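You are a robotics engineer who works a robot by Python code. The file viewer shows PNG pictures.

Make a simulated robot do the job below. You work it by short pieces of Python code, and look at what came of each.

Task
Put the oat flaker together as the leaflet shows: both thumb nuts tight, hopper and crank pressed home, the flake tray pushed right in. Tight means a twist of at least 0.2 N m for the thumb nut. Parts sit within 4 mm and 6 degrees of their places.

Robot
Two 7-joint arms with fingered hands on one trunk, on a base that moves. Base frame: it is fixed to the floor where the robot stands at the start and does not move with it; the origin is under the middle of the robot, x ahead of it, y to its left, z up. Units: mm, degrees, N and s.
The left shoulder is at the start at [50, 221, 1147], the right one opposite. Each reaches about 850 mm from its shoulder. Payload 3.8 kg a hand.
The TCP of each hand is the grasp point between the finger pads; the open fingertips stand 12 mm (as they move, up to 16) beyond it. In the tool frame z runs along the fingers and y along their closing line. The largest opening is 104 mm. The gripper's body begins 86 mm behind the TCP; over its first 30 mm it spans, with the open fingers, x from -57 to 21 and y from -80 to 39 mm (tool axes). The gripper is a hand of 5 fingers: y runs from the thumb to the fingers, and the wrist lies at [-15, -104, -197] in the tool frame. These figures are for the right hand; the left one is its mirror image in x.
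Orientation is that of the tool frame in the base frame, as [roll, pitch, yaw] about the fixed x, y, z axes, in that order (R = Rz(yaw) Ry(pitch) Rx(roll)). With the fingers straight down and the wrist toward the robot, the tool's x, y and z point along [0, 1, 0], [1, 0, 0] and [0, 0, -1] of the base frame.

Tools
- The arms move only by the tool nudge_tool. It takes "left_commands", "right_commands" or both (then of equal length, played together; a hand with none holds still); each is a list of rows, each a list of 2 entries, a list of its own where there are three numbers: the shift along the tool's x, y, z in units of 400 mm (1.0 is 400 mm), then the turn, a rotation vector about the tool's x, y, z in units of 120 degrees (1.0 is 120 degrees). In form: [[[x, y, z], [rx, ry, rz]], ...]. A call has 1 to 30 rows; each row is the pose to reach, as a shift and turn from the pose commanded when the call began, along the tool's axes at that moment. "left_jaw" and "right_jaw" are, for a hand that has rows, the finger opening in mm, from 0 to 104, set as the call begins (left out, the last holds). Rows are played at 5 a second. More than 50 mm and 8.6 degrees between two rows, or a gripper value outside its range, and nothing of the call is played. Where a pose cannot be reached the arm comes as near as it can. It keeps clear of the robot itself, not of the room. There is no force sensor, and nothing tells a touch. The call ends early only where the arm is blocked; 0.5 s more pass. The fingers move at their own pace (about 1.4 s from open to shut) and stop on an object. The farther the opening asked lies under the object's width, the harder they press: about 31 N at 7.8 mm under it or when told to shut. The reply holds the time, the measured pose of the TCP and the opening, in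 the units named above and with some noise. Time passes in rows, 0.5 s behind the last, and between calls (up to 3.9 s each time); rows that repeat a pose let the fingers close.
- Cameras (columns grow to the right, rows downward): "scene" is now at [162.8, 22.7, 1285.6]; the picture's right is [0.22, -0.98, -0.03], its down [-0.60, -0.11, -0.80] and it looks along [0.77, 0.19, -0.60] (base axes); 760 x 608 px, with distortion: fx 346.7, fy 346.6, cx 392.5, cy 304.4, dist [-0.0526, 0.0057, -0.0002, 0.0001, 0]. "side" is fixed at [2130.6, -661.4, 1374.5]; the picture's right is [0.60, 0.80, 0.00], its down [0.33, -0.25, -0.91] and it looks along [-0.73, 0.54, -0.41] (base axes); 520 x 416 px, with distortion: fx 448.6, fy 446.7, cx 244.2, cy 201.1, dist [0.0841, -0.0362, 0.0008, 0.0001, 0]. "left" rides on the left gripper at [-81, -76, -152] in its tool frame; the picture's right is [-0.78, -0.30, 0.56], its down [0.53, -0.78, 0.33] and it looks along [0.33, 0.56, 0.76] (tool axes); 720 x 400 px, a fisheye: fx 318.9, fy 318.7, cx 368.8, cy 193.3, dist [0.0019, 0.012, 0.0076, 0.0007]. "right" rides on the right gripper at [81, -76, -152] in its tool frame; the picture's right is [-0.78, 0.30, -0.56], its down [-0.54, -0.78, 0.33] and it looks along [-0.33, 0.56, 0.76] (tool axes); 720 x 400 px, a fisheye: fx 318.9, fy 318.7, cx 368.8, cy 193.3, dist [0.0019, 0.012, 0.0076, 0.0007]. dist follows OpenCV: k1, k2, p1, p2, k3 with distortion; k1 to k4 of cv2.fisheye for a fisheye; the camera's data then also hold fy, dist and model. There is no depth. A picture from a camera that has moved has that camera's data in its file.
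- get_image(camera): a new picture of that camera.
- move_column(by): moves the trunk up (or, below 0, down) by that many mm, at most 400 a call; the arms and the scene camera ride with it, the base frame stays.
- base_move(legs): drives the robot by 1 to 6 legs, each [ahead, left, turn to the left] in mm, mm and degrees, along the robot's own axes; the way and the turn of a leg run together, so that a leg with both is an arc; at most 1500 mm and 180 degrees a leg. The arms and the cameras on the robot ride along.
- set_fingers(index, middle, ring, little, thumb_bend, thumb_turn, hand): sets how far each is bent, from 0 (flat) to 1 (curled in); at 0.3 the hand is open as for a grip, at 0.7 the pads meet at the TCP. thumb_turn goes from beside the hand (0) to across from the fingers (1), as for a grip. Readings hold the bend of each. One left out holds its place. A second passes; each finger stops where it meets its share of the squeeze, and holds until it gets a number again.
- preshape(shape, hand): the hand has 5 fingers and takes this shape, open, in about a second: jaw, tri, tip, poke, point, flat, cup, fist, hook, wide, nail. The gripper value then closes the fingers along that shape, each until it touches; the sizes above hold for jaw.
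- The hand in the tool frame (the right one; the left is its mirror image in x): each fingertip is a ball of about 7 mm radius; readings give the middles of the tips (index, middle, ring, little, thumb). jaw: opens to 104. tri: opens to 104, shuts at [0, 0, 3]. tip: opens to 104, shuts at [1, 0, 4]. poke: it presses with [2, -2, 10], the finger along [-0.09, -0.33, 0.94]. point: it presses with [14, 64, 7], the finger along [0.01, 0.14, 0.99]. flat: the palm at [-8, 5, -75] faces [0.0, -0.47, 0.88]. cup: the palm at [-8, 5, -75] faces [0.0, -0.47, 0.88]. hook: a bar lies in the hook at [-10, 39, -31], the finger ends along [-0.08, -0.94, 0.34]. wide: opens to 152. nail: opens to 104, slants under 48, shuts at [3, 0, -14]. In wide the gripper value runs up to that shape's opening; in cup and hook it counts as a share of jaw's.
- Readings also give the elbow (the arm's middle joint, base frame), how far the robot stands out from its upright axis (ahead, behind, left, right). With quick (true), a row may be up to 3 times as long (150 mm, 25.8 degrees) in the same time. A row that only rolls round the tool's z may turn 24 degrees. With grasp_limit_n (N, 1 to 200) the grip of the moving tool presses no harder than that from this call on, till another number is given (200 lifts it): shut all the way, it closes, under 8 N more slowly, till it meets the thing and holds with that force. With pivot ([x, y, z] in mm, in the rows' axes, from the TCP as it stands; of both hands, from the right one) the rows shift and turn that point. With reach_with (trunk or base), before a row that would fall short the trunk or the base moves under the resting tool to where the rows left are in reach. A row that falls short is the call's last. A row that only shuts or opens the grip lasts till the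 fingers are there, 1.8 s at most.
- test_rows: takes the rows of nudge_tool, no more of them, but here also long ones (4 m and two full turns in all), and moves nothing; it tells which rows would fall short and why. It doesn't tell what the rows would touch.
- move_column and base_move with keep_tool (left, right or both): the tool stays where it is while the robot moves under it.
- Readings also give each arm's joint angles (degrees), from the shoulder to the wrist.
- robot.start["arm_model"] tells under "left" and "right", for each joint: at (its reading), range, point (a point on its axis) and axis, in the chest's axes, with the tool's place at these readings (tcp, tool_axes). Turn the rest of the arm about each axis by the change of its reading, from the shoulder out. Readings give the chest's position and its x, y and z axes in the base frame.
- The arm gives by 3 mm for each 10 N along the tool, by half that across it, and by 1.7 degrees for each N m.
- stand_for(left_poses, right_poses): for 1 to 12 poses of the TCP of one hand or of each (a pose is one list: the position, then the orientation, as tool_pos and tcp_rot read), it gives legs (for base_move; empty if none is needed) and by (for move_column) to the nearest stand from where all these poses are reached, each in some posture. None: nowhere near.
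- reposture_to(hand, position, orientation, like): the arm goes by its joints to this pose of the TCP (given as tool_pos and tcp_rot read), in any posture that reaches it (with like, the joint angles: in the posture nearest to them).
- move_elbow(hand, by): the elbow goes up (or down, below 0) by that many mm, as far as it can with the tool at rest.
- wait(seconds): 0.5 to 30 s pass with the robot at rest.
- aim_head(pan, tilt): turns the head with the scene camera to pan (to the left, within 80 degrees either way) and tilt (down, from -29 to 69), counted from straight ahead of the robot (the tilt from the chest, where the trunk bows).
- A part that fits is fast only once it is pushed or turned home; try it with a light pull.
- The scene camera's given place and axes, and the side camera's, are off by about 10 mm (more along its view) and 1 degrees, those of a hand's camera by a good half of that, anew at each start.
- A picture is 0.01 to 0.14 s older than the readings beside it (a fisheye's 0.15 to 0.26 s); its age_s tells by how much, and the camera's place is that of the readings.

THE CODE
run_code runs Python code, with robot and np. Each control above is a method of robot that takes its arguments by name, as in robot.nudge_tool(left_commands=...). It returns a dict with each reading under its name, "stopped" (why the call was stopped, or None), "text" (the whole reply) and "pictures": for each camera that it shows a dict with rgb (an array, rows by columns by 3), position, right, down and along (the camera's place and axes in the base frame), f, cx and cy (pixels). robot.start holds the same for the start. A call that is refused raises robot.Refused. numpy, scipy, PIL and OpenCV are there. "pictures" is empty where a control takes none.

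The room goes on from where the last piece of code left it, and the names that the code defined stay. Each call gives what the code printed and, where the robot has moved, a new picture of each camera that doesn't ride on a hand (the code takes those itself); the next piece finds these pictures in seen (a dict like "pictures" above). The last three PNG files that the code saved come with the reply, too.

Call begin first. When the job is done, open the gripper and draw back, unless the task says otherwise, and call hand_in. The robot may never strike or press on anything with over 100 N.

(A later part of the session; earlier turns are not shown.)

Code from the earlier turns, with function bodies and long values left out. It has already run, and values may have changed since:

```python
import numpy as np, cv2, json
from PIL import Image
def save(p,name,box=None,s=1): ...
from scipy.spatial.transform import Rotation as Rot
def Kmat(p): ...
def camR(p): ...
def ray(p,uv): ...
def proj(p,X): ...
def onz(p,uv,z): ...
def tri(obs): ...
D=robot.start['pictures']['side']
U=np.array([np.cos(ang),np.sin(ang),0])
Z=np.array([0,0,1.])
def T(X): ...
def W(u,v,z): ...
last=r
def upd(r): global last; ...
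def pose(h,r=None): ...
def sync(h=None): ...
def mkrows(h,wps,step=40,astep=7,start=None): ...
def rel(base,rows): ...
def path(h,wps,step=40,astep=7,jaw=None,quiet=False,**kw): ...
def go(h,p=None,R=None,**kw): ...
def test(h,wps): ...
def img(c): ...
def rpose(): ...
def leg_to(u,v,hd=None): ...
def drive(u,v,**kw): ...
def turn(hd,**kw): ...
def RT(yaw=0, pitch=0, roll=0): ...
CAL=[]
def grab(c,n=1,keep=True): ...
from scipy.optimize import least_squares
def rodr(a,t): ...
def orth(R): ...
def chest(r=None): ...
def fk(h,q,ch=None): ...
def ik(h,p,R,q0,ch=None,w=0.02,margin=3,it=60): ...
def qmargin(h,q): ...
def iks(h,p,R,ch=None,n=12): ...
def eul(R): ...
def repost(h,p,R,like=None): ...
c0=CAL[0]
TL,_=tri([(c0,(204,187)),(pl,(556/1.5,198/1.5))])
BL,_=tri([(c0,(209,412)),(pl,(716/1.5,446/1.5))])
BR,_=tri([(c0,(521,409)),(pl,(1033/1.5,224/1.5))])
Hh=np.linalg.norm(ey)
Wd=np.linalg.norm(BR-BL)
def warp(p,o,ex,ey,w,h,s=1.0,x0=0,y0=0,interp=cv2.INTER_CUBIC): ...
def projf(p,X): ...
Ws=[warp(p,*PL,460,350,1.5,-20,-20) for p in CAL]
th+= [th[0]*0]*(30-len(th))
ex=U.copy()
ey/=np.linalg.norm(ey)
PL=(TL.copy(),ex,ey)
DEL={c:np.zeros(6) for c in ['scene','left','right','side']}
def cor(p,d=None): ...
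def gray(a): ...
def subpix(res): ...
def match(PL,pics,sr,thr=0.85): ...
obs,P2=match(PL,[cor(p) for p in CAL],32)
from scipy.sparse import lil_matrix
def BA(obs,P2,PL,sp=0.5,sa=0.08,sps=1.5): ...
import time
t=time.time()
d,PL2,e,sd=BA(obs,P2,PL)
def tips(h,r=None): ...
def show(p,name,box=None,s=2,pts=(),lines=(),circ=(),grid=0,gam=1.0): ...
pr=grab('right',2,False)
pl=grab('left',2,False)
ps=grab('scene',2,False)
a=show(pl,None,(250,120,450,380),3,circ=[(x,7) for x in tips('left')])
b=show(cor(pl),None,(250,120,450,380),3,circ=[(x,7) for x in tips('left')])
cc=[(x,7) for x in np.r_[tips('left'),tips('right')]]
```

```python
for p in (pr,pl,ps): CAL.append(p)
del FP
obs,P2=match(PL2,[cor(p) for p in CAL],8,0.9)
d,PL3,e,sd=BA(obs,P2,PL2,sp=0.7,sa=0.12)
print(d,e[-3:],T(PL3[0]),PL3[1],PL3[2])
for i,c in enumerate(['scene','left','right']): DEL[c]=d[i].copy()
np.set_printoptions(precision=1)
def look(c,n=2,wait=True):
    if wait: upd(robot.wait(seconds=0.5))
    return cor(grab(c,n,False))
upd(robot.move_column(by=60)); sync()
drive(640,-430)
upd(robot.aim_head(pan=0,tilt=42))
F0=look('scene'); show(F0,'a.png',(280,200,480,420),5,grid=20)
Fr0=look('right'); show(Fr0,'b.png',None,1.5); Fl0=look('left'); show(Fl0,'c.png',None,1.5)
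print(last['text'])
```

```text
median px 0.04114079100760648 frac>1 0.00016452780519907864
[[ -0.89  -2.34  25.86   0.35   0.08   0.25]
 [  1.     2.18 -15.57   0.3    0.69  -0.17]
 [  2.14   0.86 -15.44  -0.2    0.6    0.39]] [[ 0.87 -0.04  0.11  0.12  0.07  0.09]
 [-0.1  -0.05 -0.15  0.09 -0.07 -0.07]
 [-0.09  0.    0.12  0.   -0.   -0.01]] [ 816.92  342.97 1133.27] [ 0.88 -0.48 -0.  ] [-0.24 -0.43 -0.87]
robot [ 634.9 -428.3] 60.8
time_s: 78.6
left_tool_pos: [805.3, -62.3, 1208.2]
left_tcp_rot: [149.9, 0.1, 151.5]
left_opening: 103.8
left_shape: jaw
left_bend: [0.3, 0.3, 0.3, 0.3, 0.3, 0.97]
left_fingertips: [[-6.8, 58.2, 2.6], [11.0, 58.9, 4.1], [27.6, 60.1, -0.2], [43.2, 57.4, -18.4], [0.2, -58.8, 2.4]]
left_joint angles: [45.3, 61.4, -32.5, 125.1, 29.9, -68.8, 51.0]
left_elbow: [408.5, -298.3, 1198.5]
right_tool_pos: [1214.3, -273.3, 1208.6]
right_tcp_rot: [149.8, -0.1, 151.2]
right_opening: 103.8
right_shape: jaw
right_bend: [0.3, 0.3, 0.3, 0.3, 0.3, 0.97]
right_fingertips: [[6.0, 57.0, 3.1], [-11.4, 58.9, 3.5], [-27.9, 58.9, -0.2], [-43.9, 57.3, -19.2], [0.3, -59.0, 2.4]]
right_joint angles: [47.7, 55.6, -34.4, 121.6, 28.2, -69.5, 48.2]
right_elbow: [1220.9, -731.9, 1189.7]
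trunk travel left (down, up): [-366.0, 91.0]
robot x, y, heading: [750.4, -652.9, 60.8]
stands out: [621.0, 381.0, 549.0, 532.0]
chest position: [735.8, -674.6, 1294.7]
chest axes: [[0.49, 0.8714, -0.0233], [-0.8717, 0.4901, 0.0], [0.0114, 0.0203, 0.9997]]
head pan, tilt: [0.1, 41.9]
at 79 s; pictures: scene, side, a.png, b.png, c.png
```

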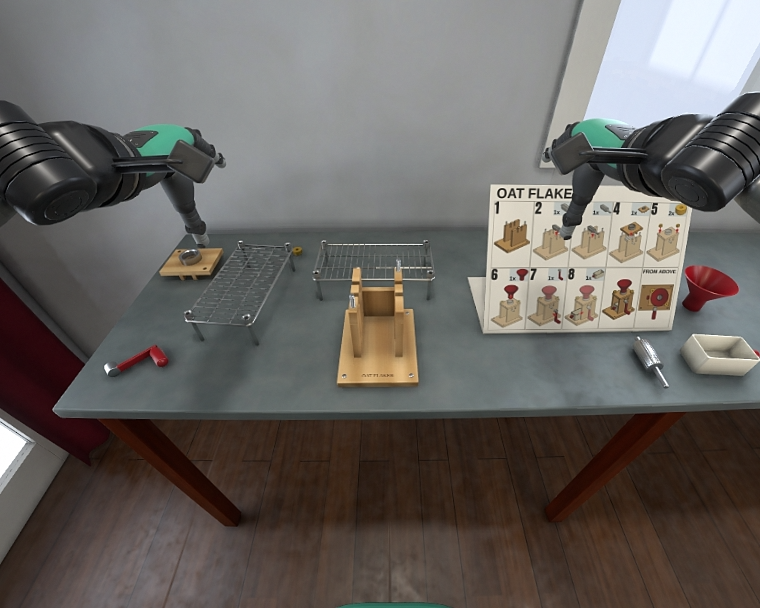

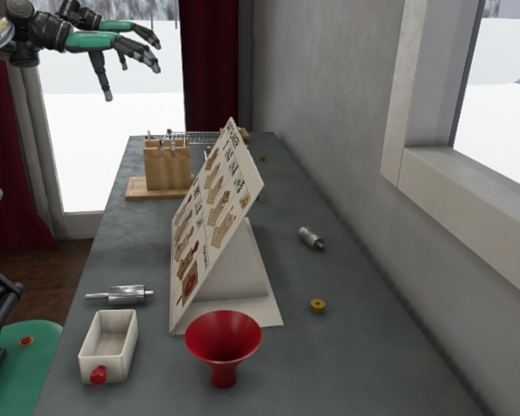

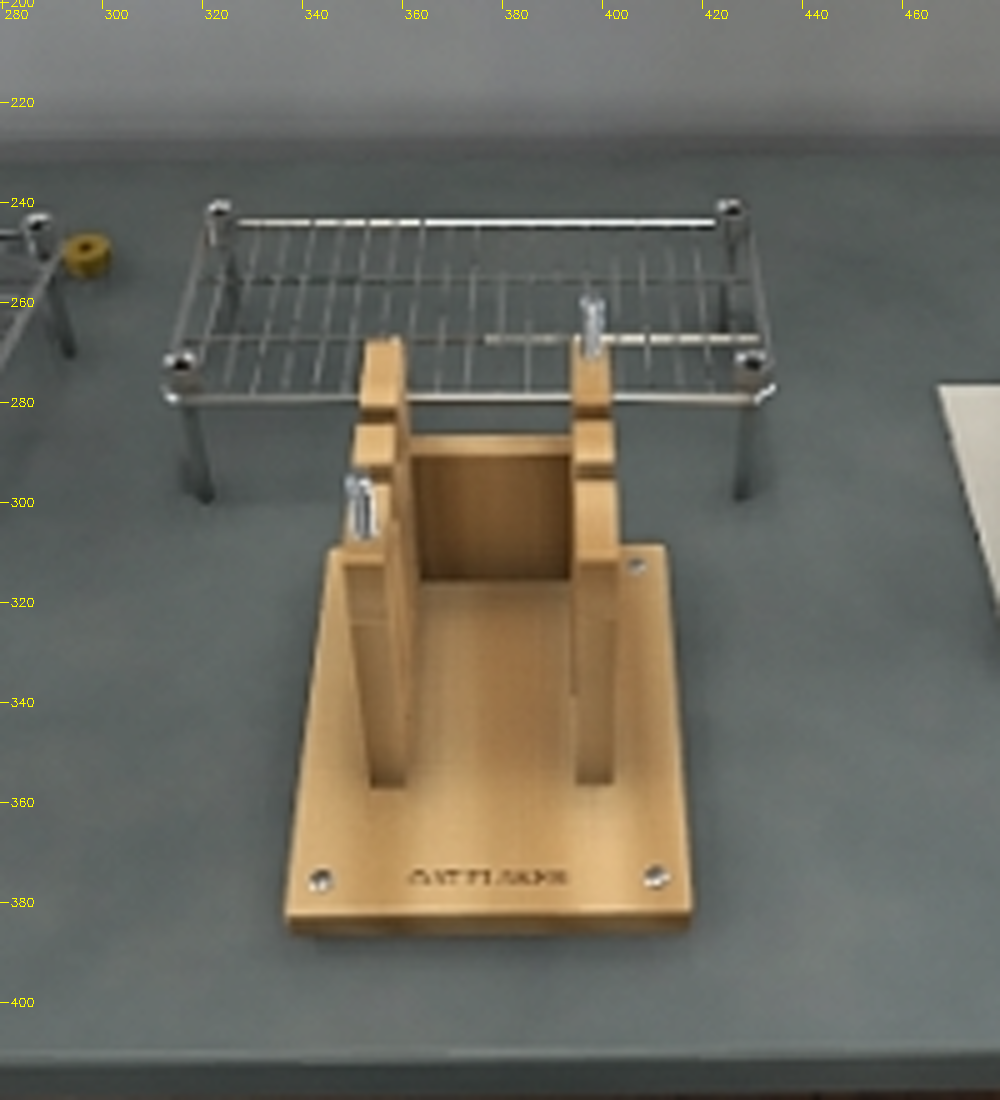

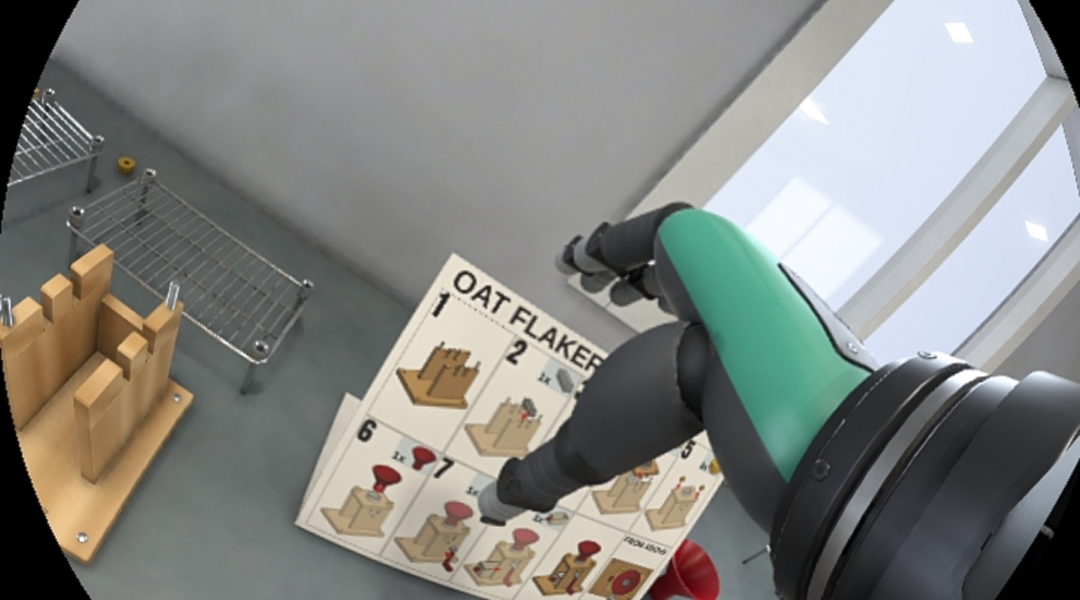

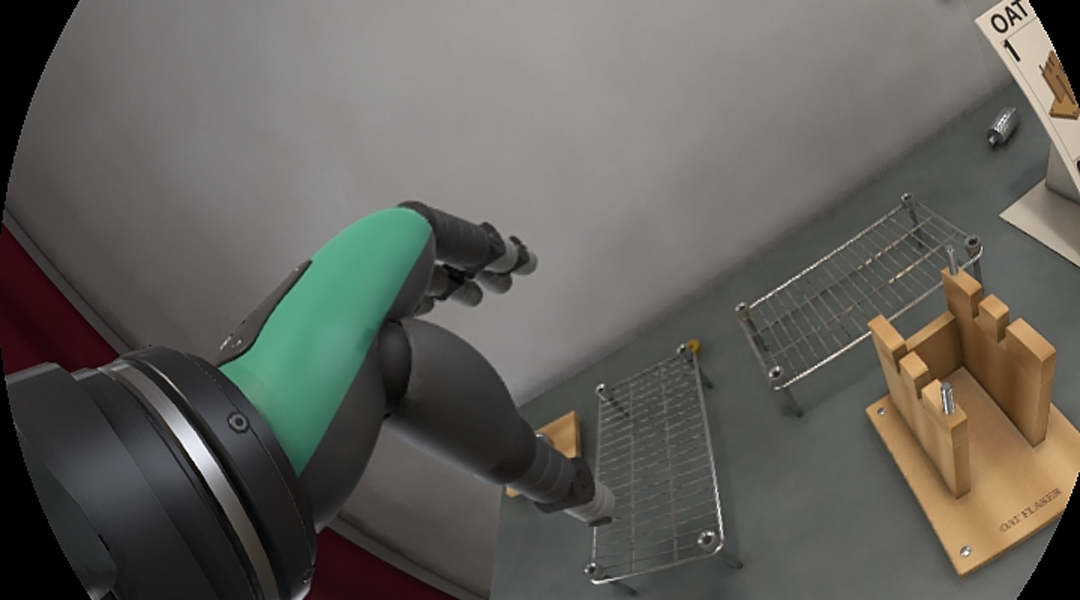

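```python
def tT(obs): 
    X,r=tri(obs); print(T(X),r); return X
tT([(F0,(351,296)),(Fl0,(946/1.5,385/1.5)),(Fr0,(4/1.5,299/1.5))])
tT([(F0,(398,259.5)),(Fl0,(951/1.5,247/1.5)),(Fr0,(175/1.5,284/1.5))])
tT([(F0,(343.7,375.6)),(Fl0,(966/1.5,551/1.5))])
tT([(F0,(410.7,375)),(Fr0,(82/1.5,538/1.5))])
tT([(F0,(406.8,312.6)),(Fr0,(177/1.5,398/1.5))])
tT([(F0,(297,249)),(Fr0,(126/1.5,162/1.5))])
print(T(onz(Fl0,(1003/1.5,126/1.5),865)))
for h,wp in [('right',(W(740,170,1090),RT(0,0))),('left',(W(530,170,1090),RT(0,0)))]:
    print(test(h,[wp]))
```

```text
[ 569.3  129.2 1024.3] [1.8 2.  1.5]
[ 649.5  227.8 1026.8] [1.4 0.7 0.8]
[546.7  71.6 880.3] [0.5 0.5]
[670.7  75.2 873.6] [1.2 1.2]
[670.2 241.8 872.6] [1.3 1.3]
[378.3 494.3 874.3] [0.5 0.5]
[987.7 515.2 865. ]
every row is in reach
right fingertips at the last pose, as now bent (base frame): [[1154.0, -127.0, 1089.0], [1169.0, -134.0, 1088.0], [1184.0, -143.0, 1092.0], [1196.0, -152.0, 1111.0], [1103.0, -233.0, 1090.0]]
every row is in reach
left fingertips at the last pose, as now bent (base frame): [[981.0, -30.0, 1087.0], [967.0, -21.0, 1086.0], [952.0, -12.0, 1090.0], [938.0, -8.0, 1110.0], [919.0, -130.0, 1089.0]]
at 79 s; pictures: scene, side
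```

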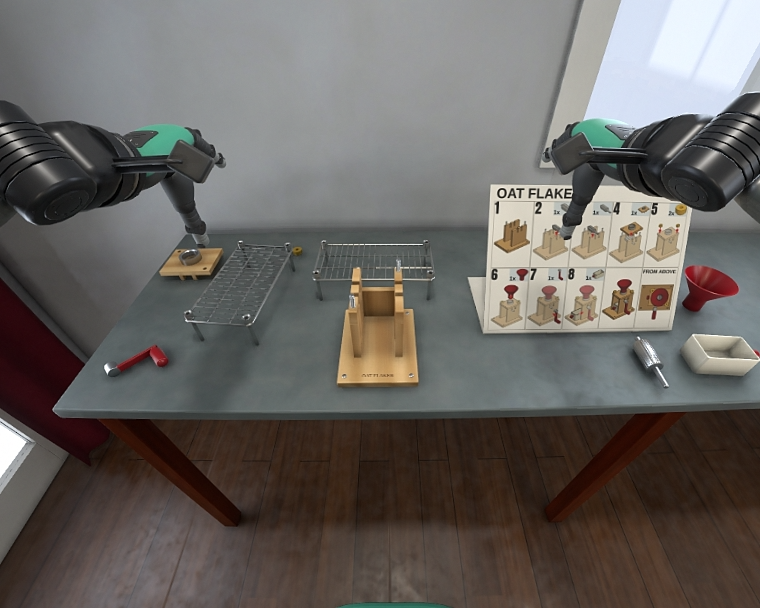

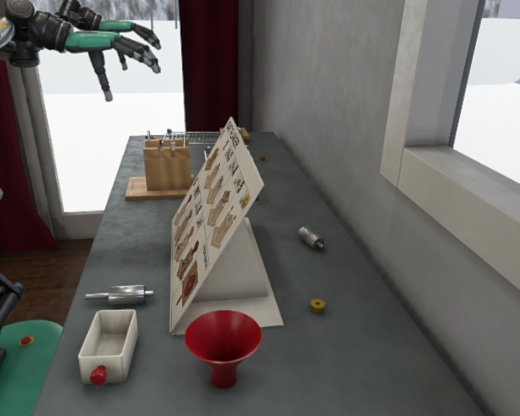

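```python
FV=[]
go('right',W(700,170,1180),RT(0,0))
go('right',W(690,180,1065),RT(0,0)); FV.append(look('right'))
go('right',W(730,150,1050),RT(0,15,25)); FV.append(look('right'))
go('right',W(720,100,1180),RT(0,15))
go('right',W(860,20,1200),RT(0,30))
go('left',W(510,170,1180),RT(0,0))
go('left',W(525,180,1065),RT(0,0)); FV.append(look('left'))
go('left',W(485,150,1050),RT(0,15,-25)); FV.append(look('left'))
go('left',W(480,100,1180),RT(0,15))
show(FV[0],'a.png',(60,20,420,380),3,grid=20);show(FV[1],'b.png',(60,20,420,380),3,grid=20);show(FV[2],'c.png',(320,20,680,380),3,grid=20)
```

```text
right T [ 700.1  167.7 1180.7] err [-1.  -2.   0.7] aerr 0.2 open 103.8 q [72.1, 17.0, -47.6, 82.8, 35.4, -95.1, 41.6]
right T [ 688.8  176.2 1068.5] err [-2.9 -2.7  3.5] aerr 0.1 open 103.8 q [62.2, 17.4, -53.0, 80.9, 29.6, -83.3, 44.9]
right T [ 729.5  147.5 1050.7] err [-1.7 -1.9  0.7] aerr 0.4 open 103.8 q [38.4, 38.1, -40.6, 103.4, 34.2, -51.8, 50.9]
right T [ 719.    98.9 1181.2] err [-1.5 -0.5  1.2] aerr 0.2 open 103.8 q [60.2, 31.0, -47.6, 115.1, 26.2, -95.0, 52.5]
right T [ 856.2   22.6 1200.5] err [-2.1  4.1  0.5] aerr 0.4 open 103.8 q [33.1, 74.4, -23.7, 143.8, 31.5, -70.8, 62.5]
left T [ 510.8  173.9 1178.6] err [ 2.6  3.  -1.4] aerr 0.3 open 103.8 q [70.9, 25.6, -46.0, 85.7, 39.6, -93.5, 38.2]
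left T [ 529.7  182.7 1065.4] err [5.4 0.1 0.4] aerr 0.2 open 103.8 q [60.8, 25.2, -51.2, 84.1, 33.2, -81.6, 42.0]
left T [ 486.7  149.9 1051.8] err [ 1.4 -0.9  1.8] aerr 0.4 open 103.8 q [36.1, 46.1, -37.0, 103.9, 42.1, -48.3, 46.7]
left T [ 480.8   98.8 1178.8] err [ 0.1 -1.5 -1.2] aerr 0.2 open 103.8 q [56.0, 43.0, -41.3, 119.1, 32.8, -90.0, 49.1]
at 96 s; pictures: scene, side, a.png, b.png, c.png
```

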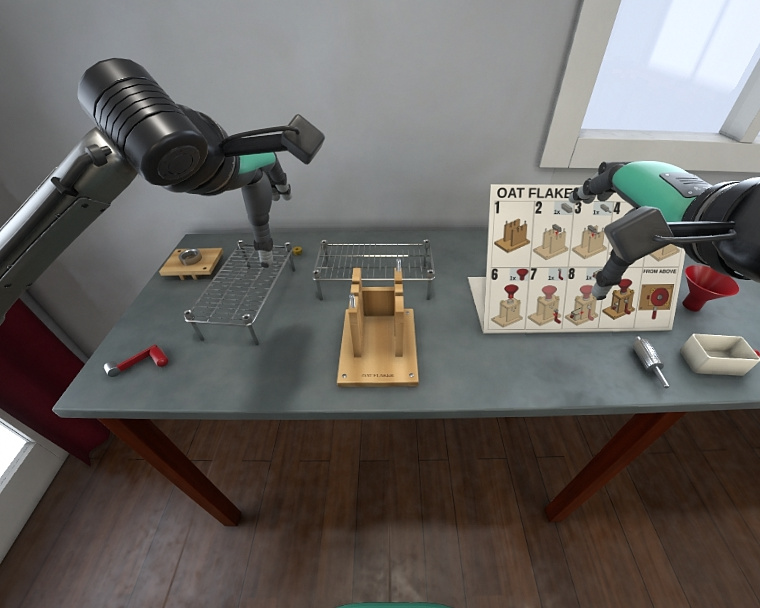

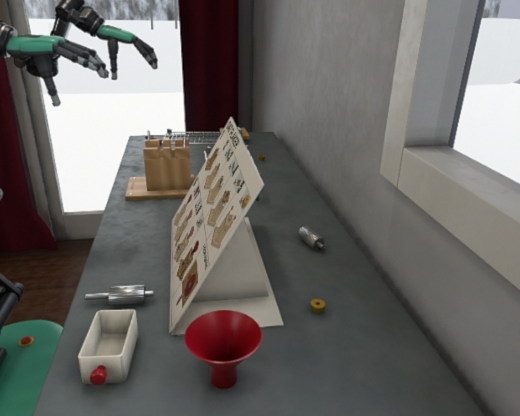

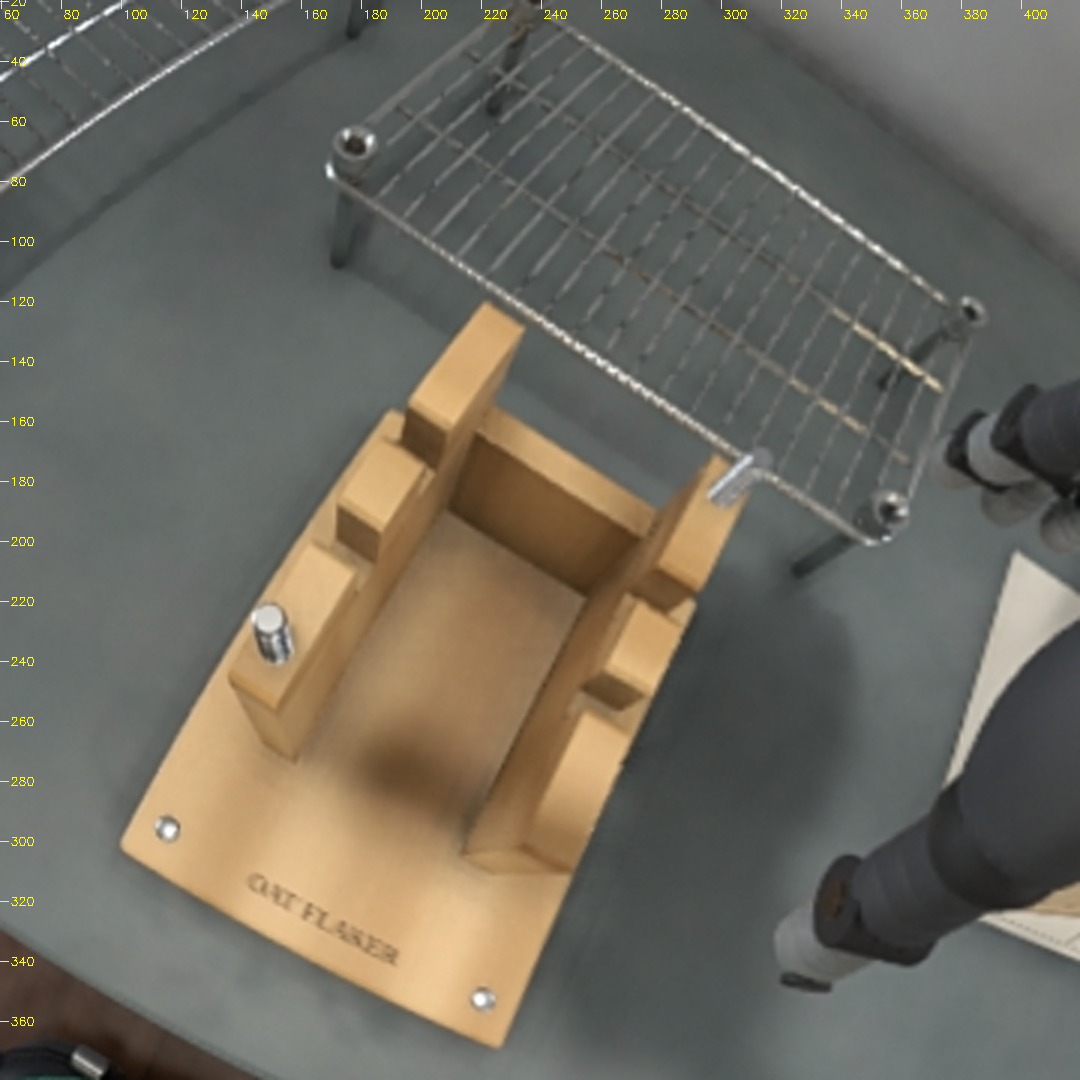

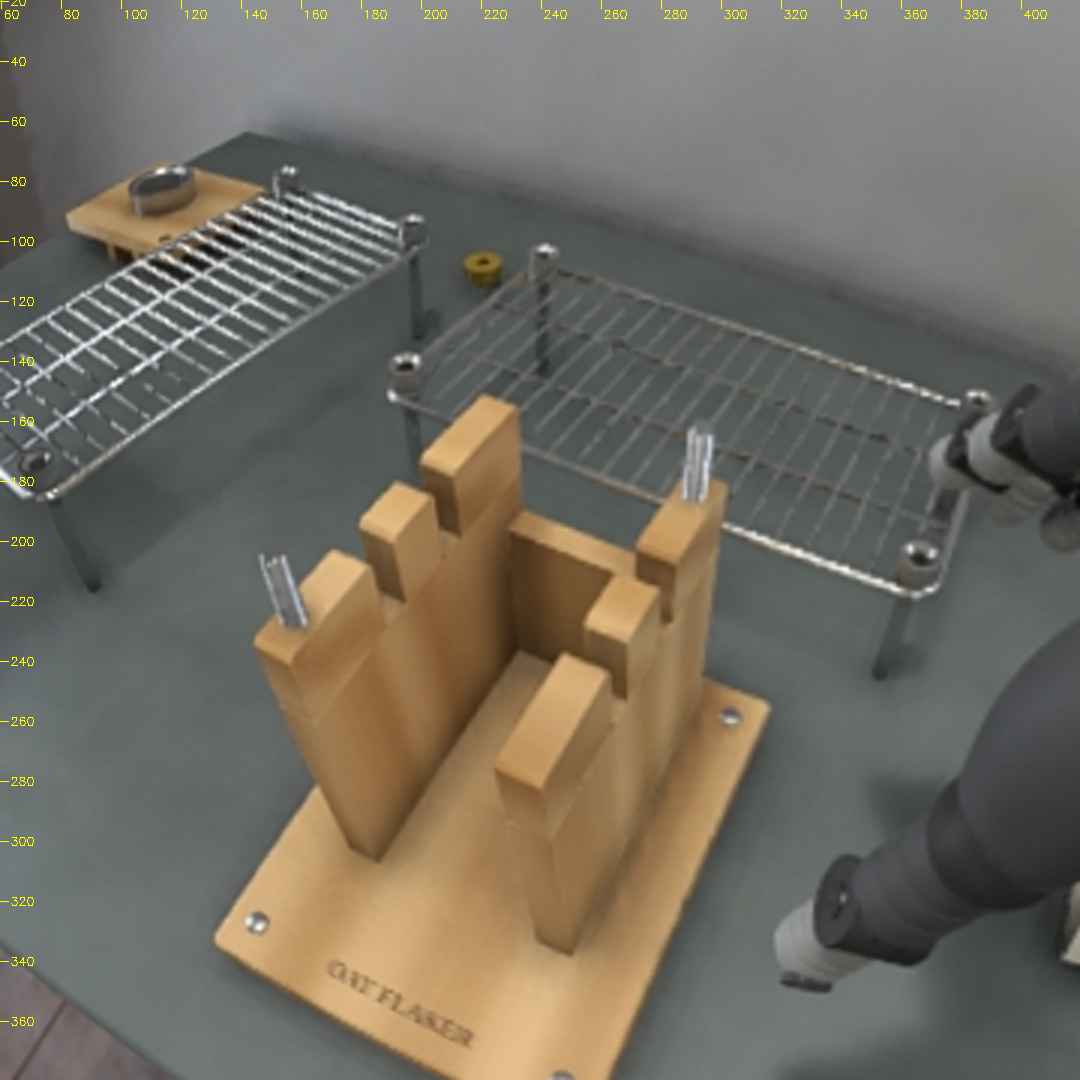

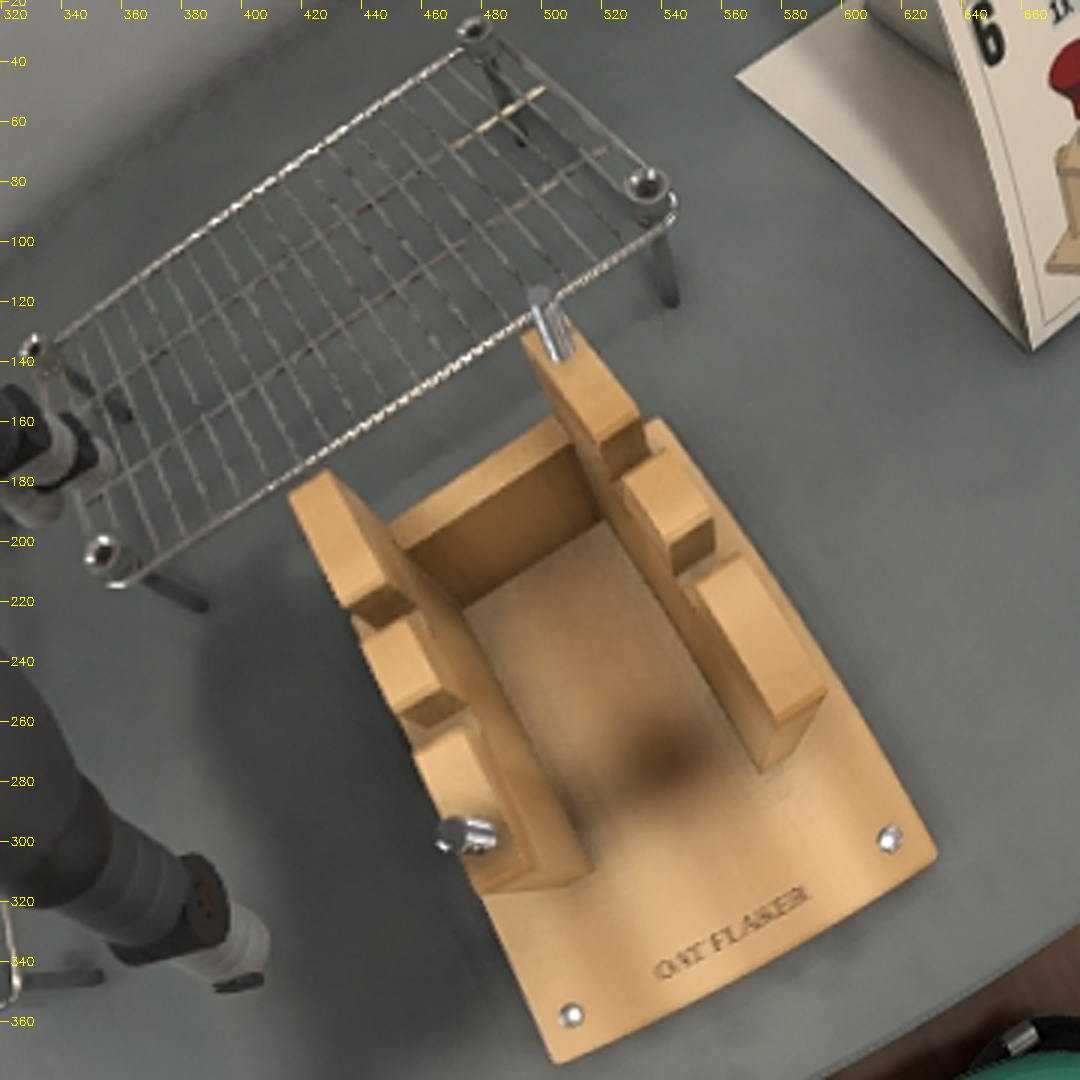

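```python
def px(box,s,X,Y): return (box[0]+(X+.5)/s-.5,box[1]+(Y+.5)/s-.5)
ob=[]
def add(p,box,s,side,lst):
    for (io,k),xy in lst.items(): ob.append((p,px(box,s,*xy),side,io,k))
# io: 0 inner,1 outer; k: 0 front ..5 rear
add(FV[0],(60,20),3,-1,{(1,0):(229,677),(0,0):(276,708),(1,5):(487,302),(0,5):(524,327),(1,1):(312,541),(0,1):(356,568),(1,2):(336,503),(0,2):(380,532),(1,3):(381,436),(0,3):(424,462),(1,4):(405,405),(0,4):(447,432)})
add(FV[1],(60,20),3,-1,{(1,0):(254,641),(0,0):(292,662),(1,1):(335,549),(0,1):(372,567),(1,2):(360,522),(0,2):(396,541),(1,3):(399,481),(0,3):(433,497),(1,4):(421,454),(0,4):(455,473),(1,5):(487,395),(0,5):(518,407)})
add(FV[1],(60,20),3,1,{(0,0):(496,765),(1,0):(542,786),(0,1):(566,651),(1,1):(610,668),(0,2):(585,624),(1,2):(627,641),(0,3):(617,575),(1,3):(658,590),(0,4):(636,548),(1,4):(677,562),(1,5):(726,484)})
add(FV[2],(320,20),3,1,{(0,0):(778,720),(1,0):(826,690),(0,1):(695,583),(1,1):(741,556),(0,2):(669,545),(1,2):(713,517),(0,3):(622,478),(1,3):(666,450),(0,4):(597,441),(1,4):(641,415),(0,5):(521,340)})
add(FV[2],(320,20),3,-1,{(1,5):(288,494),(0,5):(329,470),(1,4):(347,607),(0,4):(389,583),(1,3):(362,641),(0,3):(406,617),(1,2):(400,714),(0,2):(442,688),(1,1):(415,755),(0,1):(459,727)})
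def fpt(x,side,io,k):
    u,v,z,yaw,a,b,L,s,w=x; yy=[-L,-s-w,-s+w,s-w,s+w,L][k]; xx=side*[a,b][io]; c,sn=np.cos(np.radians(yaw)),np.sin(np.radians(yaw))
    return W(u+c*xx-sn*yy,v+sn*xx+c*yy,z)
s_=least_squares(lambda x:np.concatenate([projf(p,fpt(x,sd,io,k))[0]-uv for p,uv,sd,io,k in ob]),[609,178,1000,0,33,48,60,16,5])
np.set_printoptions(precision=2)
print(s_.x,np.std(s_.fun)); 
for p in FV[:3]: print(np.mean([projf(p,fpt(s_.x,sd,io,k))[0]-uv for q,uv,sd,io,k in ob if q is p],0))
A,B,C=FV[:3]; a_=lambda *x:px((60,20),3,*x); c_=lambda *x:px((320,20),3,*x)
print('studFL top');tT([(A,a_(268,617)),(B,a_(273,558)),(C,c_(450,835))])
print('studRR top');tT([(A,a_(757,461)),(B,a_(700,430)),(C,c_(541,296))])
print('screws');tT([(A,a_(167,828)),(B,a_(257,922)),(C,c_(571,1015))]);tT([(A,a_(483,999)),(C,c_(889,839))])
print('base corner');tT([(A,a_(121,846)),(B,a_(215,938)),(C,c_(557,1063))])
print('wall foot');tT([(A,a_(295,763)),(B,a_(378,862)),(C,c_(592,877))])
print('back foot');tT([(A,a_(446,512)),(B,a_(521,650))])
print('back top');tT([(A,a_(476,430)),(B,a_(511,530))])
print('slot bottom');tT([(A,a_(376,562)),(B,a_(404,600))])
print('rack');tT([(A,a_(355,143)),(B,a_(406,365)),(C,c_(103,552))]);tT([(A,a_(888,507)),(B,a_(919,553)),(C,c_(648,184))]);tT([(A,a_(970,311)),(B,a_(977,399)),(C,c_(473,27))])
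print('leaflet foot');tT([(A,a_(1016,551)),(C,c_(735,75))])
show(FV[3],'a.png',(320,20,680,380),3,grid=20,pts=[fpt(s_.x,sd,io,k) for sd in (-1,1) for io in (0,1) for k in range(6)])
```

```text
[607.97 178.25 999.09  -0.07  32.89  46.21  61.07  16.46   5.75] 0.7690566143134255
[-0.97  0.89]
[ 0.2  -0.04]
[-0.21 -0.52]
studFL top
[ 567.13  129.39 1023.79] [1.2 1.1 0.1]
studRR top
[ 647.71  227.87 1027.66] [0.9 0.7 0.2]
screws
[546.32  73.95 876.87] [1.  0.9 0.1]
[658.76  78.27 943.71] [0.1 0.1]
base corner
[535.12  60.16 876.46] [0.8 0.5 0.3]
wall foot
[574.53 116.42 878.35] [2.1 0.3 1.9]
back foot
[576.6  228.06 879.29] [0.7 0.7]
back top
[575.6  230.58 948.39] [0.8 0.8]
slot bottom
[574.87 167.97 972.63] [1.3 1.3]
rack
[470.58 300.98 942.35] [1.4 0.6 0.9]
[719.9  298.36 944.06] [1.6 0.1 1.5]
[720.67 418.6  944.14] [1.6 0.4 1.1]
leaflet foot
[ 708.05  222.13 1065.33] [1.2 1.2]
at 96 s; pictures: a.png
```

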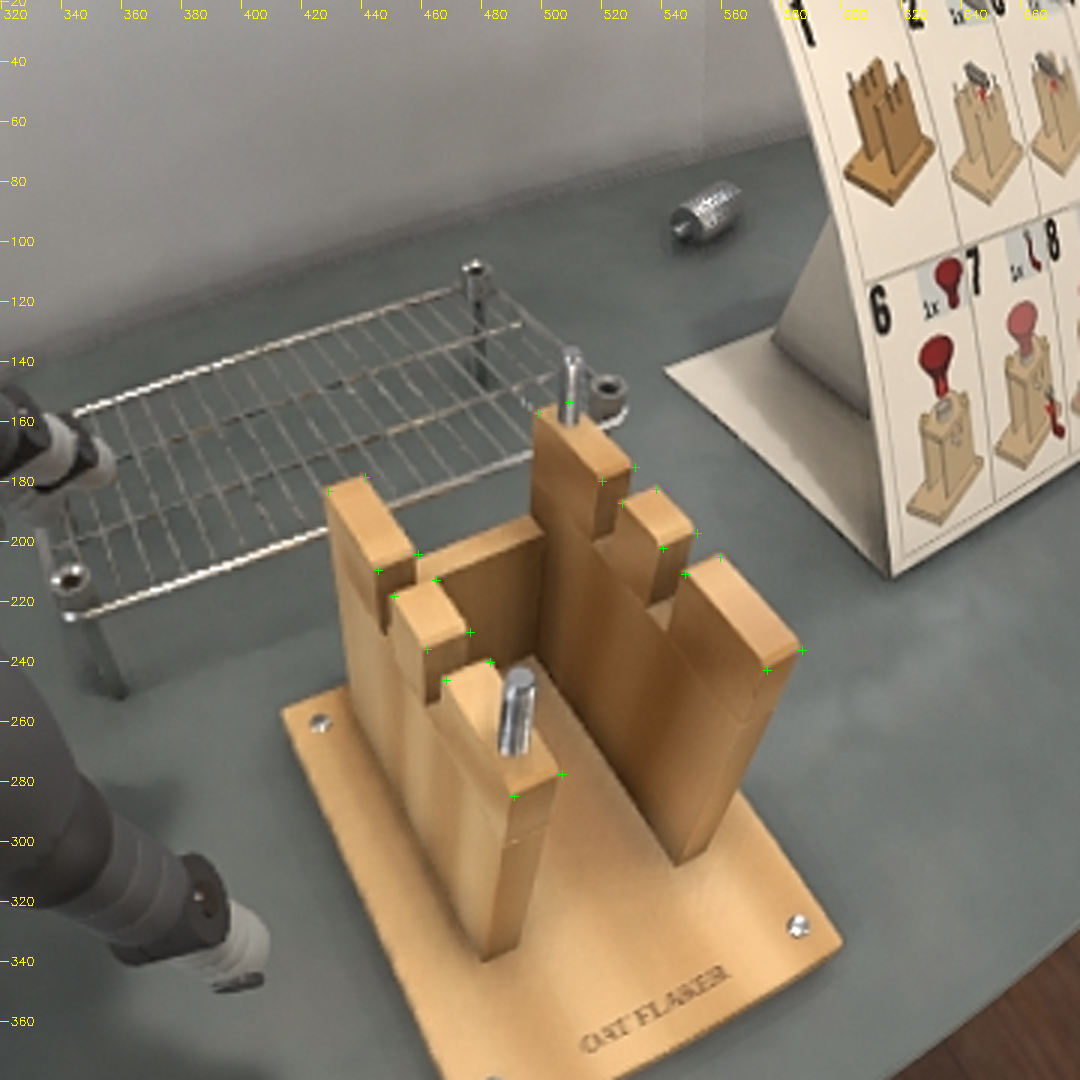

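```python
np.set_printoptions(precision=1)
FC=np.array([607.5,178.3]); ZT=999.
def onplane(p,uv,X0,n):
    d=ray(p,uv); return p['position']+d*((X0-p['position'])@n)/(d@n)
print('roller',T(onz(FV[3],px((320,20),3,676,230),877)),T(onz(FV[3],px((320,20),3,741,190),877)))
print('side',T(onz(D,(302,231),868)),T(onz(D,(323,245),868)))
drive(640,-520)
for wp in [(W(900,-130,1080),RT(90,0)),(W(850,-150,1050),RT(100,20)),(W(800,-130,1080),RT(80,0))]: print(test('right',[wp]))
```

```text
roller [932.8 493.9 877. ] [1025.5  520.4  877. ]
side [933.6 493.5 868. ] [1004.1  523.3  868. ]
robot [ 634.5 -523.5] 60.4
every row is in reach
right fingertips at the last pose, as now bent (base frame): [[1072.0, -497.0, 1077.0], [1080.0, -482.0, 1076.0], [1088.0, -467.0, 1080.0], [1097.0, -455.0, 1099.0], [1178.0, -548.0, 1078.0]]
every row is in reach
right fingertips at the last pose, as now bent (base frame): [[1018.0, -501.0, 1067.0], [1022.0, -485.0, 1067.0], [1029.0, -469.0, 1070.0], [1042.0, -457.0, 1088.0], [1124.0, -531.0, 1028.0]]
every row is in reach
right fingertips at the last pose, as now bent (base frame): [[989.0, -440.0, 1077.0], [999.0, -426.0, 1076.0], [1010.0, -413.0, 1080.0], [1021.0, -402.0, 1099.0], [1084.0, -509.0, 1078.0]]
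at 97 s; pictures: scene, side
```

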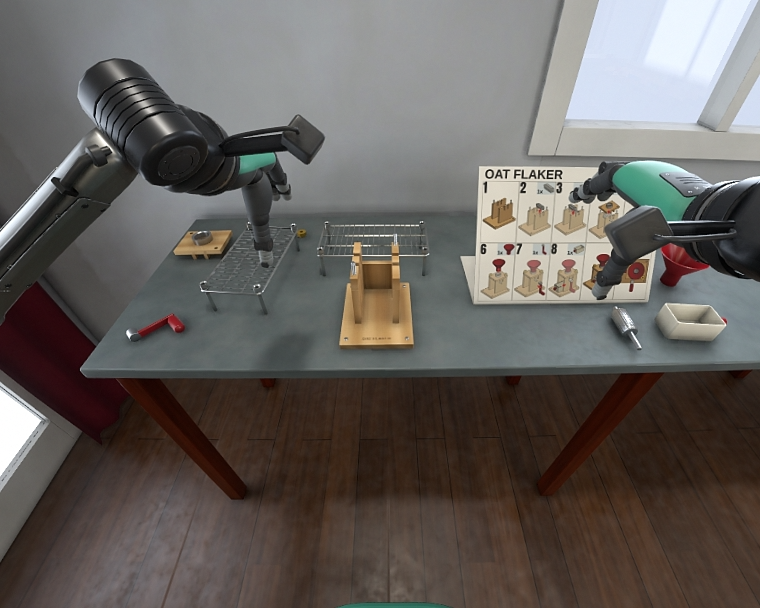

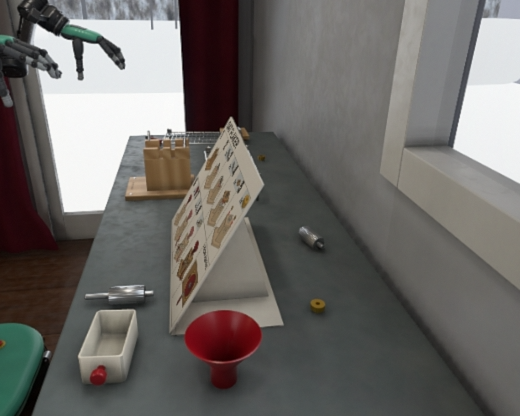

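```python
go('right',W(900,-130,1100),RT(60,10))
go('right',W(900,-130,1080),RT(95,15)); B1=look('right')
t=test('right',[(W(950,-300,1050),RT(100,15))]); print(t)
if 'every' in t: go('right',W(950,-300,1050),RT(100,15))
B2=look('right')
show(B1,'a.png',None,2,grid=50);show(B2,'b.png',None,2,grid=50)
```

```text
right T [ 900.6 -130.6 1099. ] err [ 0.2 -0.8 -1. ] aerr 0.2 open 103.8 q [27.9, 95.4, -31.6, 120.6, 124.9, -46.0, -48.1]
right T [ 899.7 -130.8 1079.9] err [-0.6 -0.5 -0.1] aerr 0.3 open 103.8 q [36.0, 69.6, -31.5, 99.0, 124.5, -83.9, -76.0]
every row is in reach
right fingertips at the last pose, as now bent (base frame): [[1032.0, -680.0, 1062.0], [1036.0, -664.0, 1062.0], [1043.0, -648.0, 1065.0], [1054.0, -636.0, 1083.0], [1141.0, -711.0, 1033.0]]
right T [ 947.8 -300.1 1053.3] err [-2.   1.   3.3] aerr 0.1 open 103.8 q [25.8, 115.2, -53.2, 122.9, 155.5, -67.1, -116.0]
at 104 s; pictures: scene, side, a.png, b.png
```

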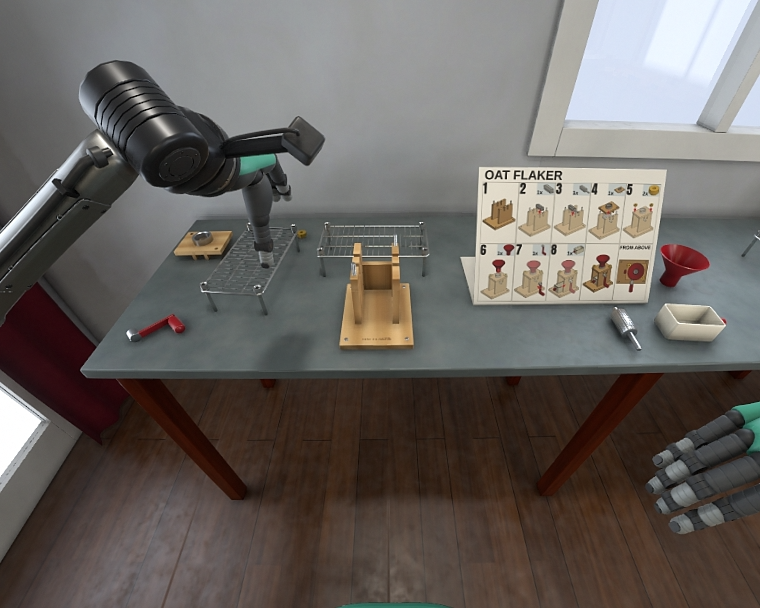

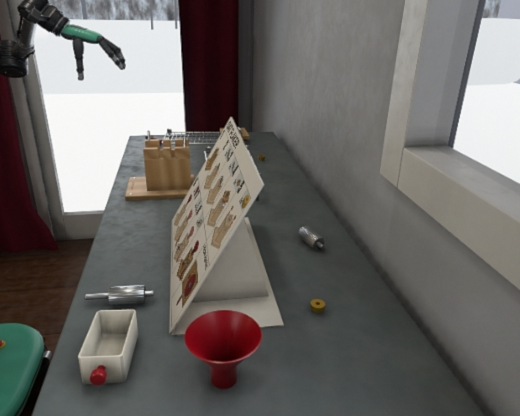

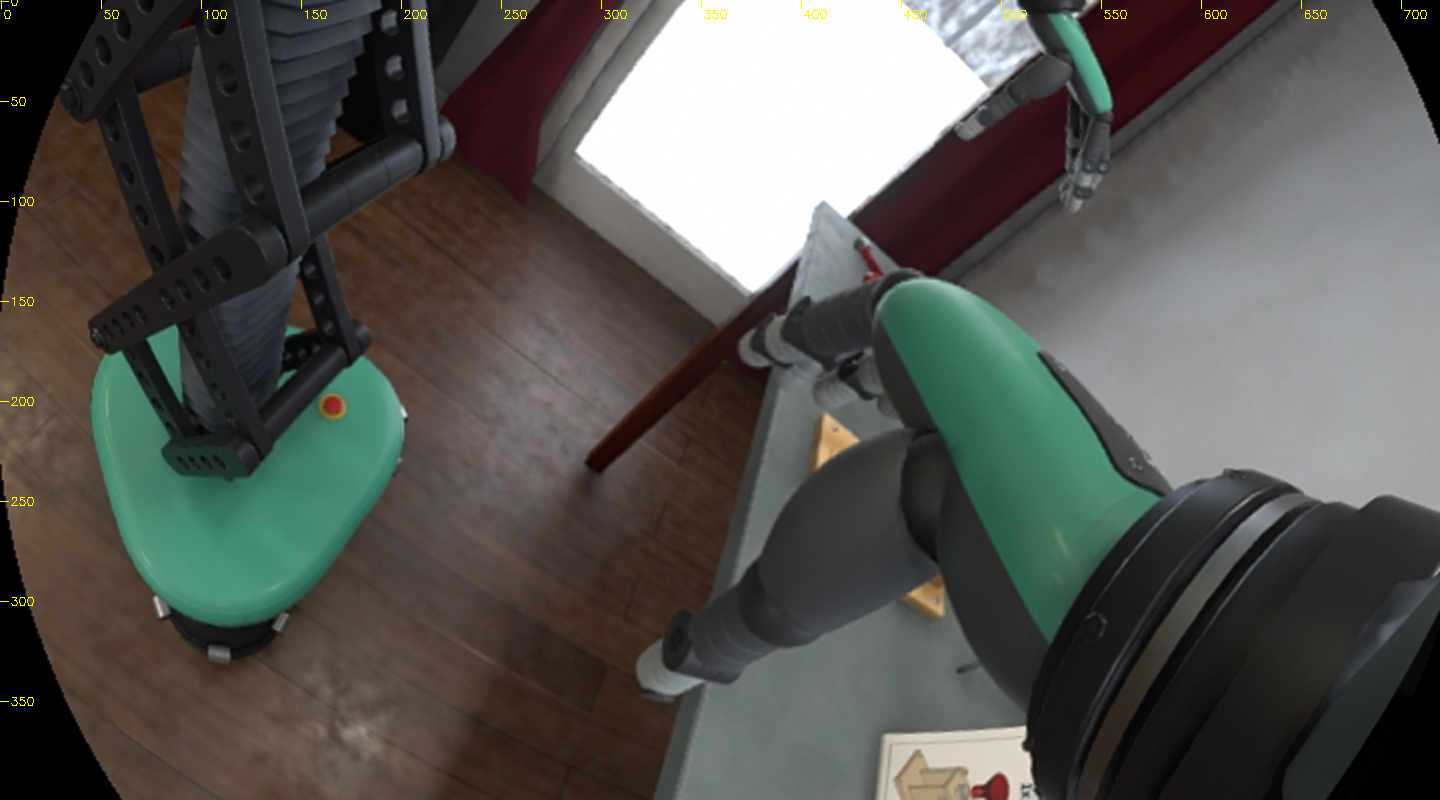

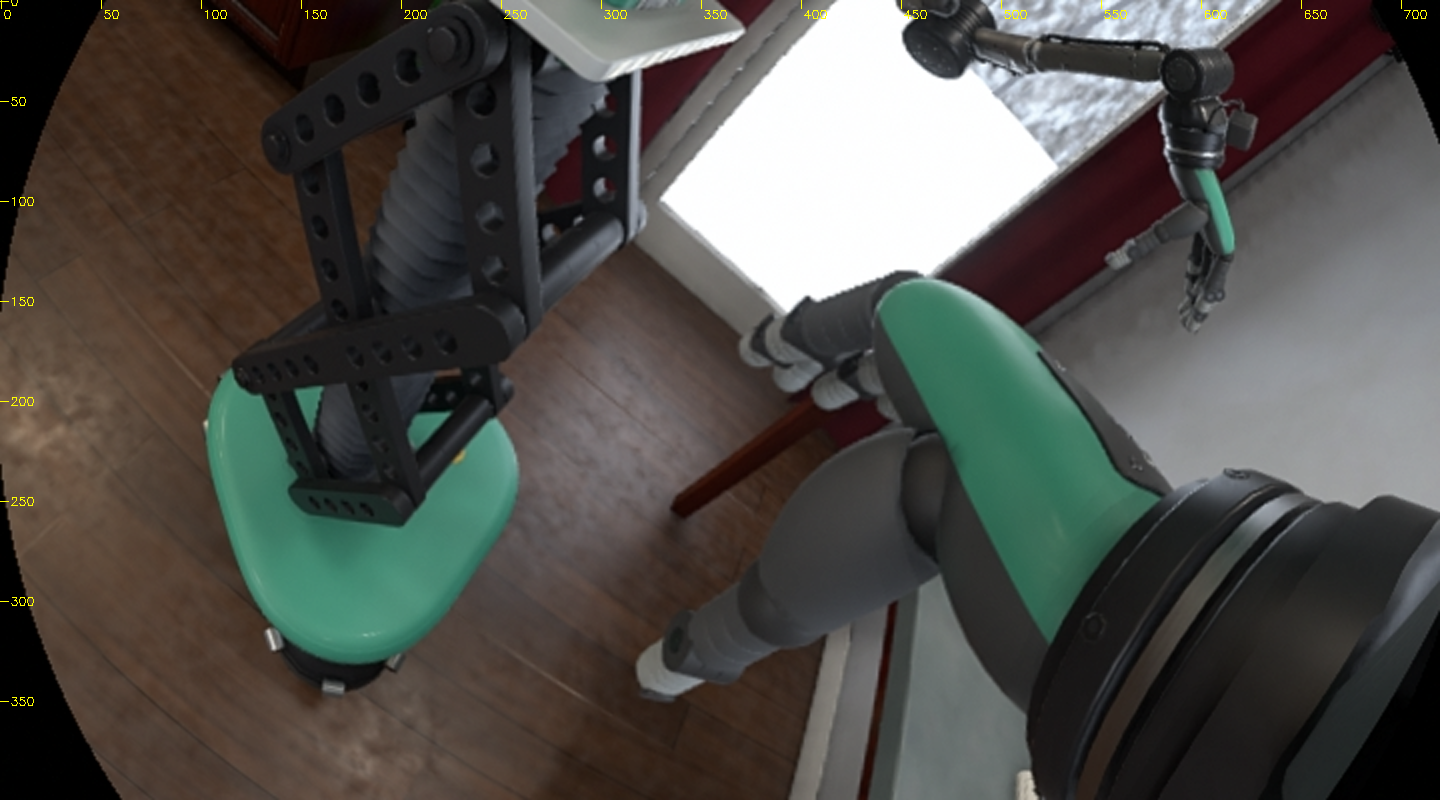

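```python
def toRob(X):
    x,y,h=rpose(); c,s=np.cos(np.radians(h)),np.sin(np.radians(h)); d=X-np.array([x,y,0]); return np.array([c*d[0]+s*d[1],-s*d[0]+c*d[1],d[2]])
for n,a,b in [('mid rear R',(98,338),(243,375)),('mid front R',(262,250),(505,330)),('mid front L',(447,135),(642,220)),('top rear R',(70,100),(275,145)),('wheel',(218,655),(333,688)),('low rear',(178,455),(300,497)),('low front',(245,462),(398,508)),('base nose',(405,420),(518,470)),('leg foot',(597,468),(682,515))]:
    X,r=tri([(B1,np.array(a)/2),(B2,np.array(b)/2)]); print(n,toRob(X),r,T(X))
x,y,h=rpose(); 
fw=np.array([np.cos(np.radians(h)),np.sin(np.radians(h)),0]); lf=np.array([-fw[1],fw[0],0]); c0_=np.array([x,y,0])
for yy in (-120,-140,-160): print(toRob(onplane(B2,(448/2,43/2),c0_+yy*lf,lf)),toRob(onplane(B2,(598/2,80/2),c0_+yy*lf,lf)))
print(toRob(onplane(B2,(742/2,33/2),c0_+120*lf,lf)))
print(toRob(chest()[0]))
G=look('scene')
for uv in [(235,498),(547,493),(268,387),(513,384)]: print('leg',T(onz(G,uv,0)))
for uv in [(82,368),(400,371),(750,365),(197,220),(400,213)]: print('edge',T(onz(G,uv,861)))
```

```text
mid rear R [-148.2 -132.1  486.5] [1. 1.] [ 764.7 -673.1  486.5]
mid front R [ 105.3 -124.5  843.6] [0.9 0.9] [ 760.3 -419.5  843.6]
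mid front L [114.2 105.6 854. ] [1.8 1.8] [ 530.3 -407.7  854. ]
top rear R [-151.  -131.   825.5] [2.4 2.4] [ 763.6 -675.8  825.5]
wheel [ 163.8 -280.   161.7] [0.3 0.3] [ 916.5 -362.8  161.7]
low rear [ -39.9 -110.5  278.6] [4.4 4.4] [ 744.5 -564.5  278.6]
low front [ 101.  -115.7  475.4] [1.7 1.7] [ 751.4 -423.7  475.4]
base nose [192.6 210.6 241.3] [5.5 5.5] [ 426.2 -328.1  241.3]
leg foot [586.9 558.8  21.5] [3.8 3.8] [82.8 70.4 21.5]
[ -36.2 -120.   995.9] [  64.2 -120.  1040.4]
[ -23.9 -140.  1007.7] [  70.4 -140.  1049.5]
[ -11.6 -160.  1019.5] [  76.7 -160.  1058.5]
[  72.1  120.  1058.8]
[ -21.    -2.9 1296.5]
leg [41.1 47.7  0. ]
leg [1229.3   52.6    0. ]
leg [ 47.6 545.8   0. ]
leg [1224.2  548.7    0. ]
edge [ 15.1  13.1 861. ]
edge [654.9   4.8 861. ]
edge [1369.7    1.8  861. ]
edge [ 14.2 602.5 861. ]
edge [671.4 629.5 861. ]
at 105 s; pictures: scene, side
```

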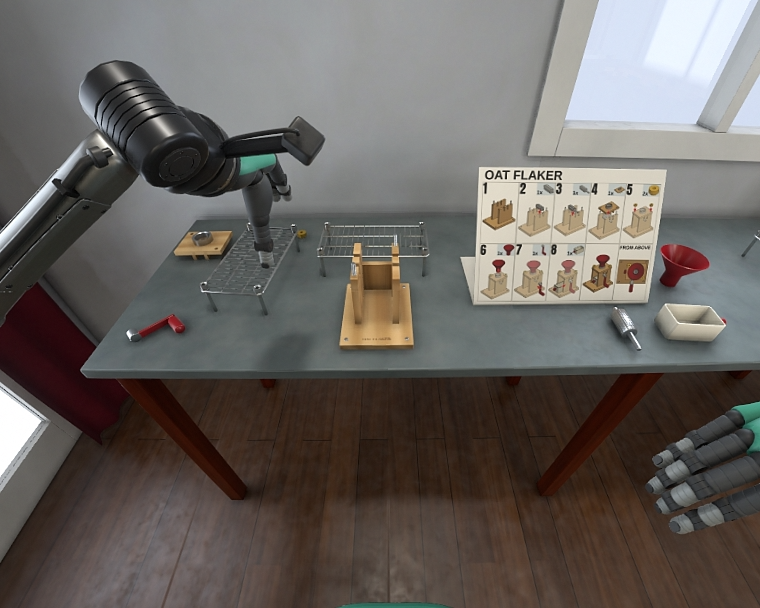

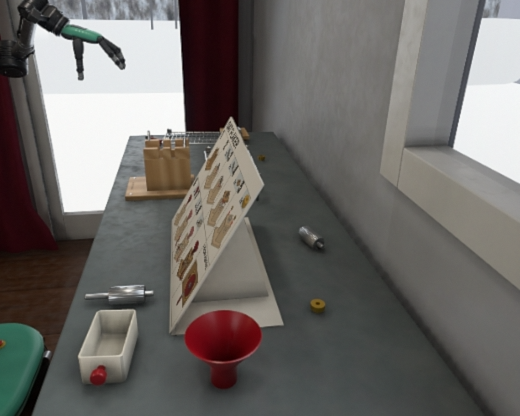

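```python
def robR(yaw=0,pitch=0,roll=0):
    return Rot.from_rotvec(Z*np.radians(rpose()[2]-61.1)).as_matrix()@RT(yaw,pitch,roll)
def fromRob(a,l,z):
    x,y,h=rpose(); c,s=np.cos(np.radians(h)),np.sin(np.radians(h)); return np.array([x+c*a-s*l,y+s*a+c*l,z])
go('right',W(900,-130,1100),RT(80,15))
go('right',W(900,-100,1150),RT(30,30))
repost('right',fromRob(470,-230,1180),robR(10,45),[20,25,-15,125,10,-45,20])
print(last['stands out'])
for q in iks('left',W(700,330,1200),RT(-40,25),ch=(W(600,-260,1295),chest()[1]))[:5]: print(q)
```

```text
right T [ 899.  -129.7 1103.4] err [-0.7  0.8  3.4] aerr 0.3 open 103.8 q [32.3, 81.9, -31.6, 108.2, 130.0, -66.7, -67.7]
right T [ 899.8 -100.1 1150.8] err [-0.2  0.   0.8] aerr 0.1 open 103.8 q [29.0, 113.9, -41.7, 135.6, 146.5, -0.1, -49.5]
right T [ 871.5  -56.2 1180.7] q [-17.2, 71.5, 11.4, 143.4, 6.8, -41.1, 65.7] elbow [1136.7 -509.1 1205.9]
[598.0, 368.0, 483.0, 577.0]
[104.7  25.5 -99.4  94.1  56.8 -35.4  53.1]
[ 51.6   0.5 -32.8  94.1  27.5 -71.9   6.5]
[  92.2   25.8  -84.5   94.1 -126.8   43.8 -136.1]
[ 60.4  11.3 -45.3  94.1  36.4 -65.2  17.9]
[ 57.4   8.3 -41.3  94.1  33.8 -67.4  14.5]
at 112 s; pictures: scene, side
```

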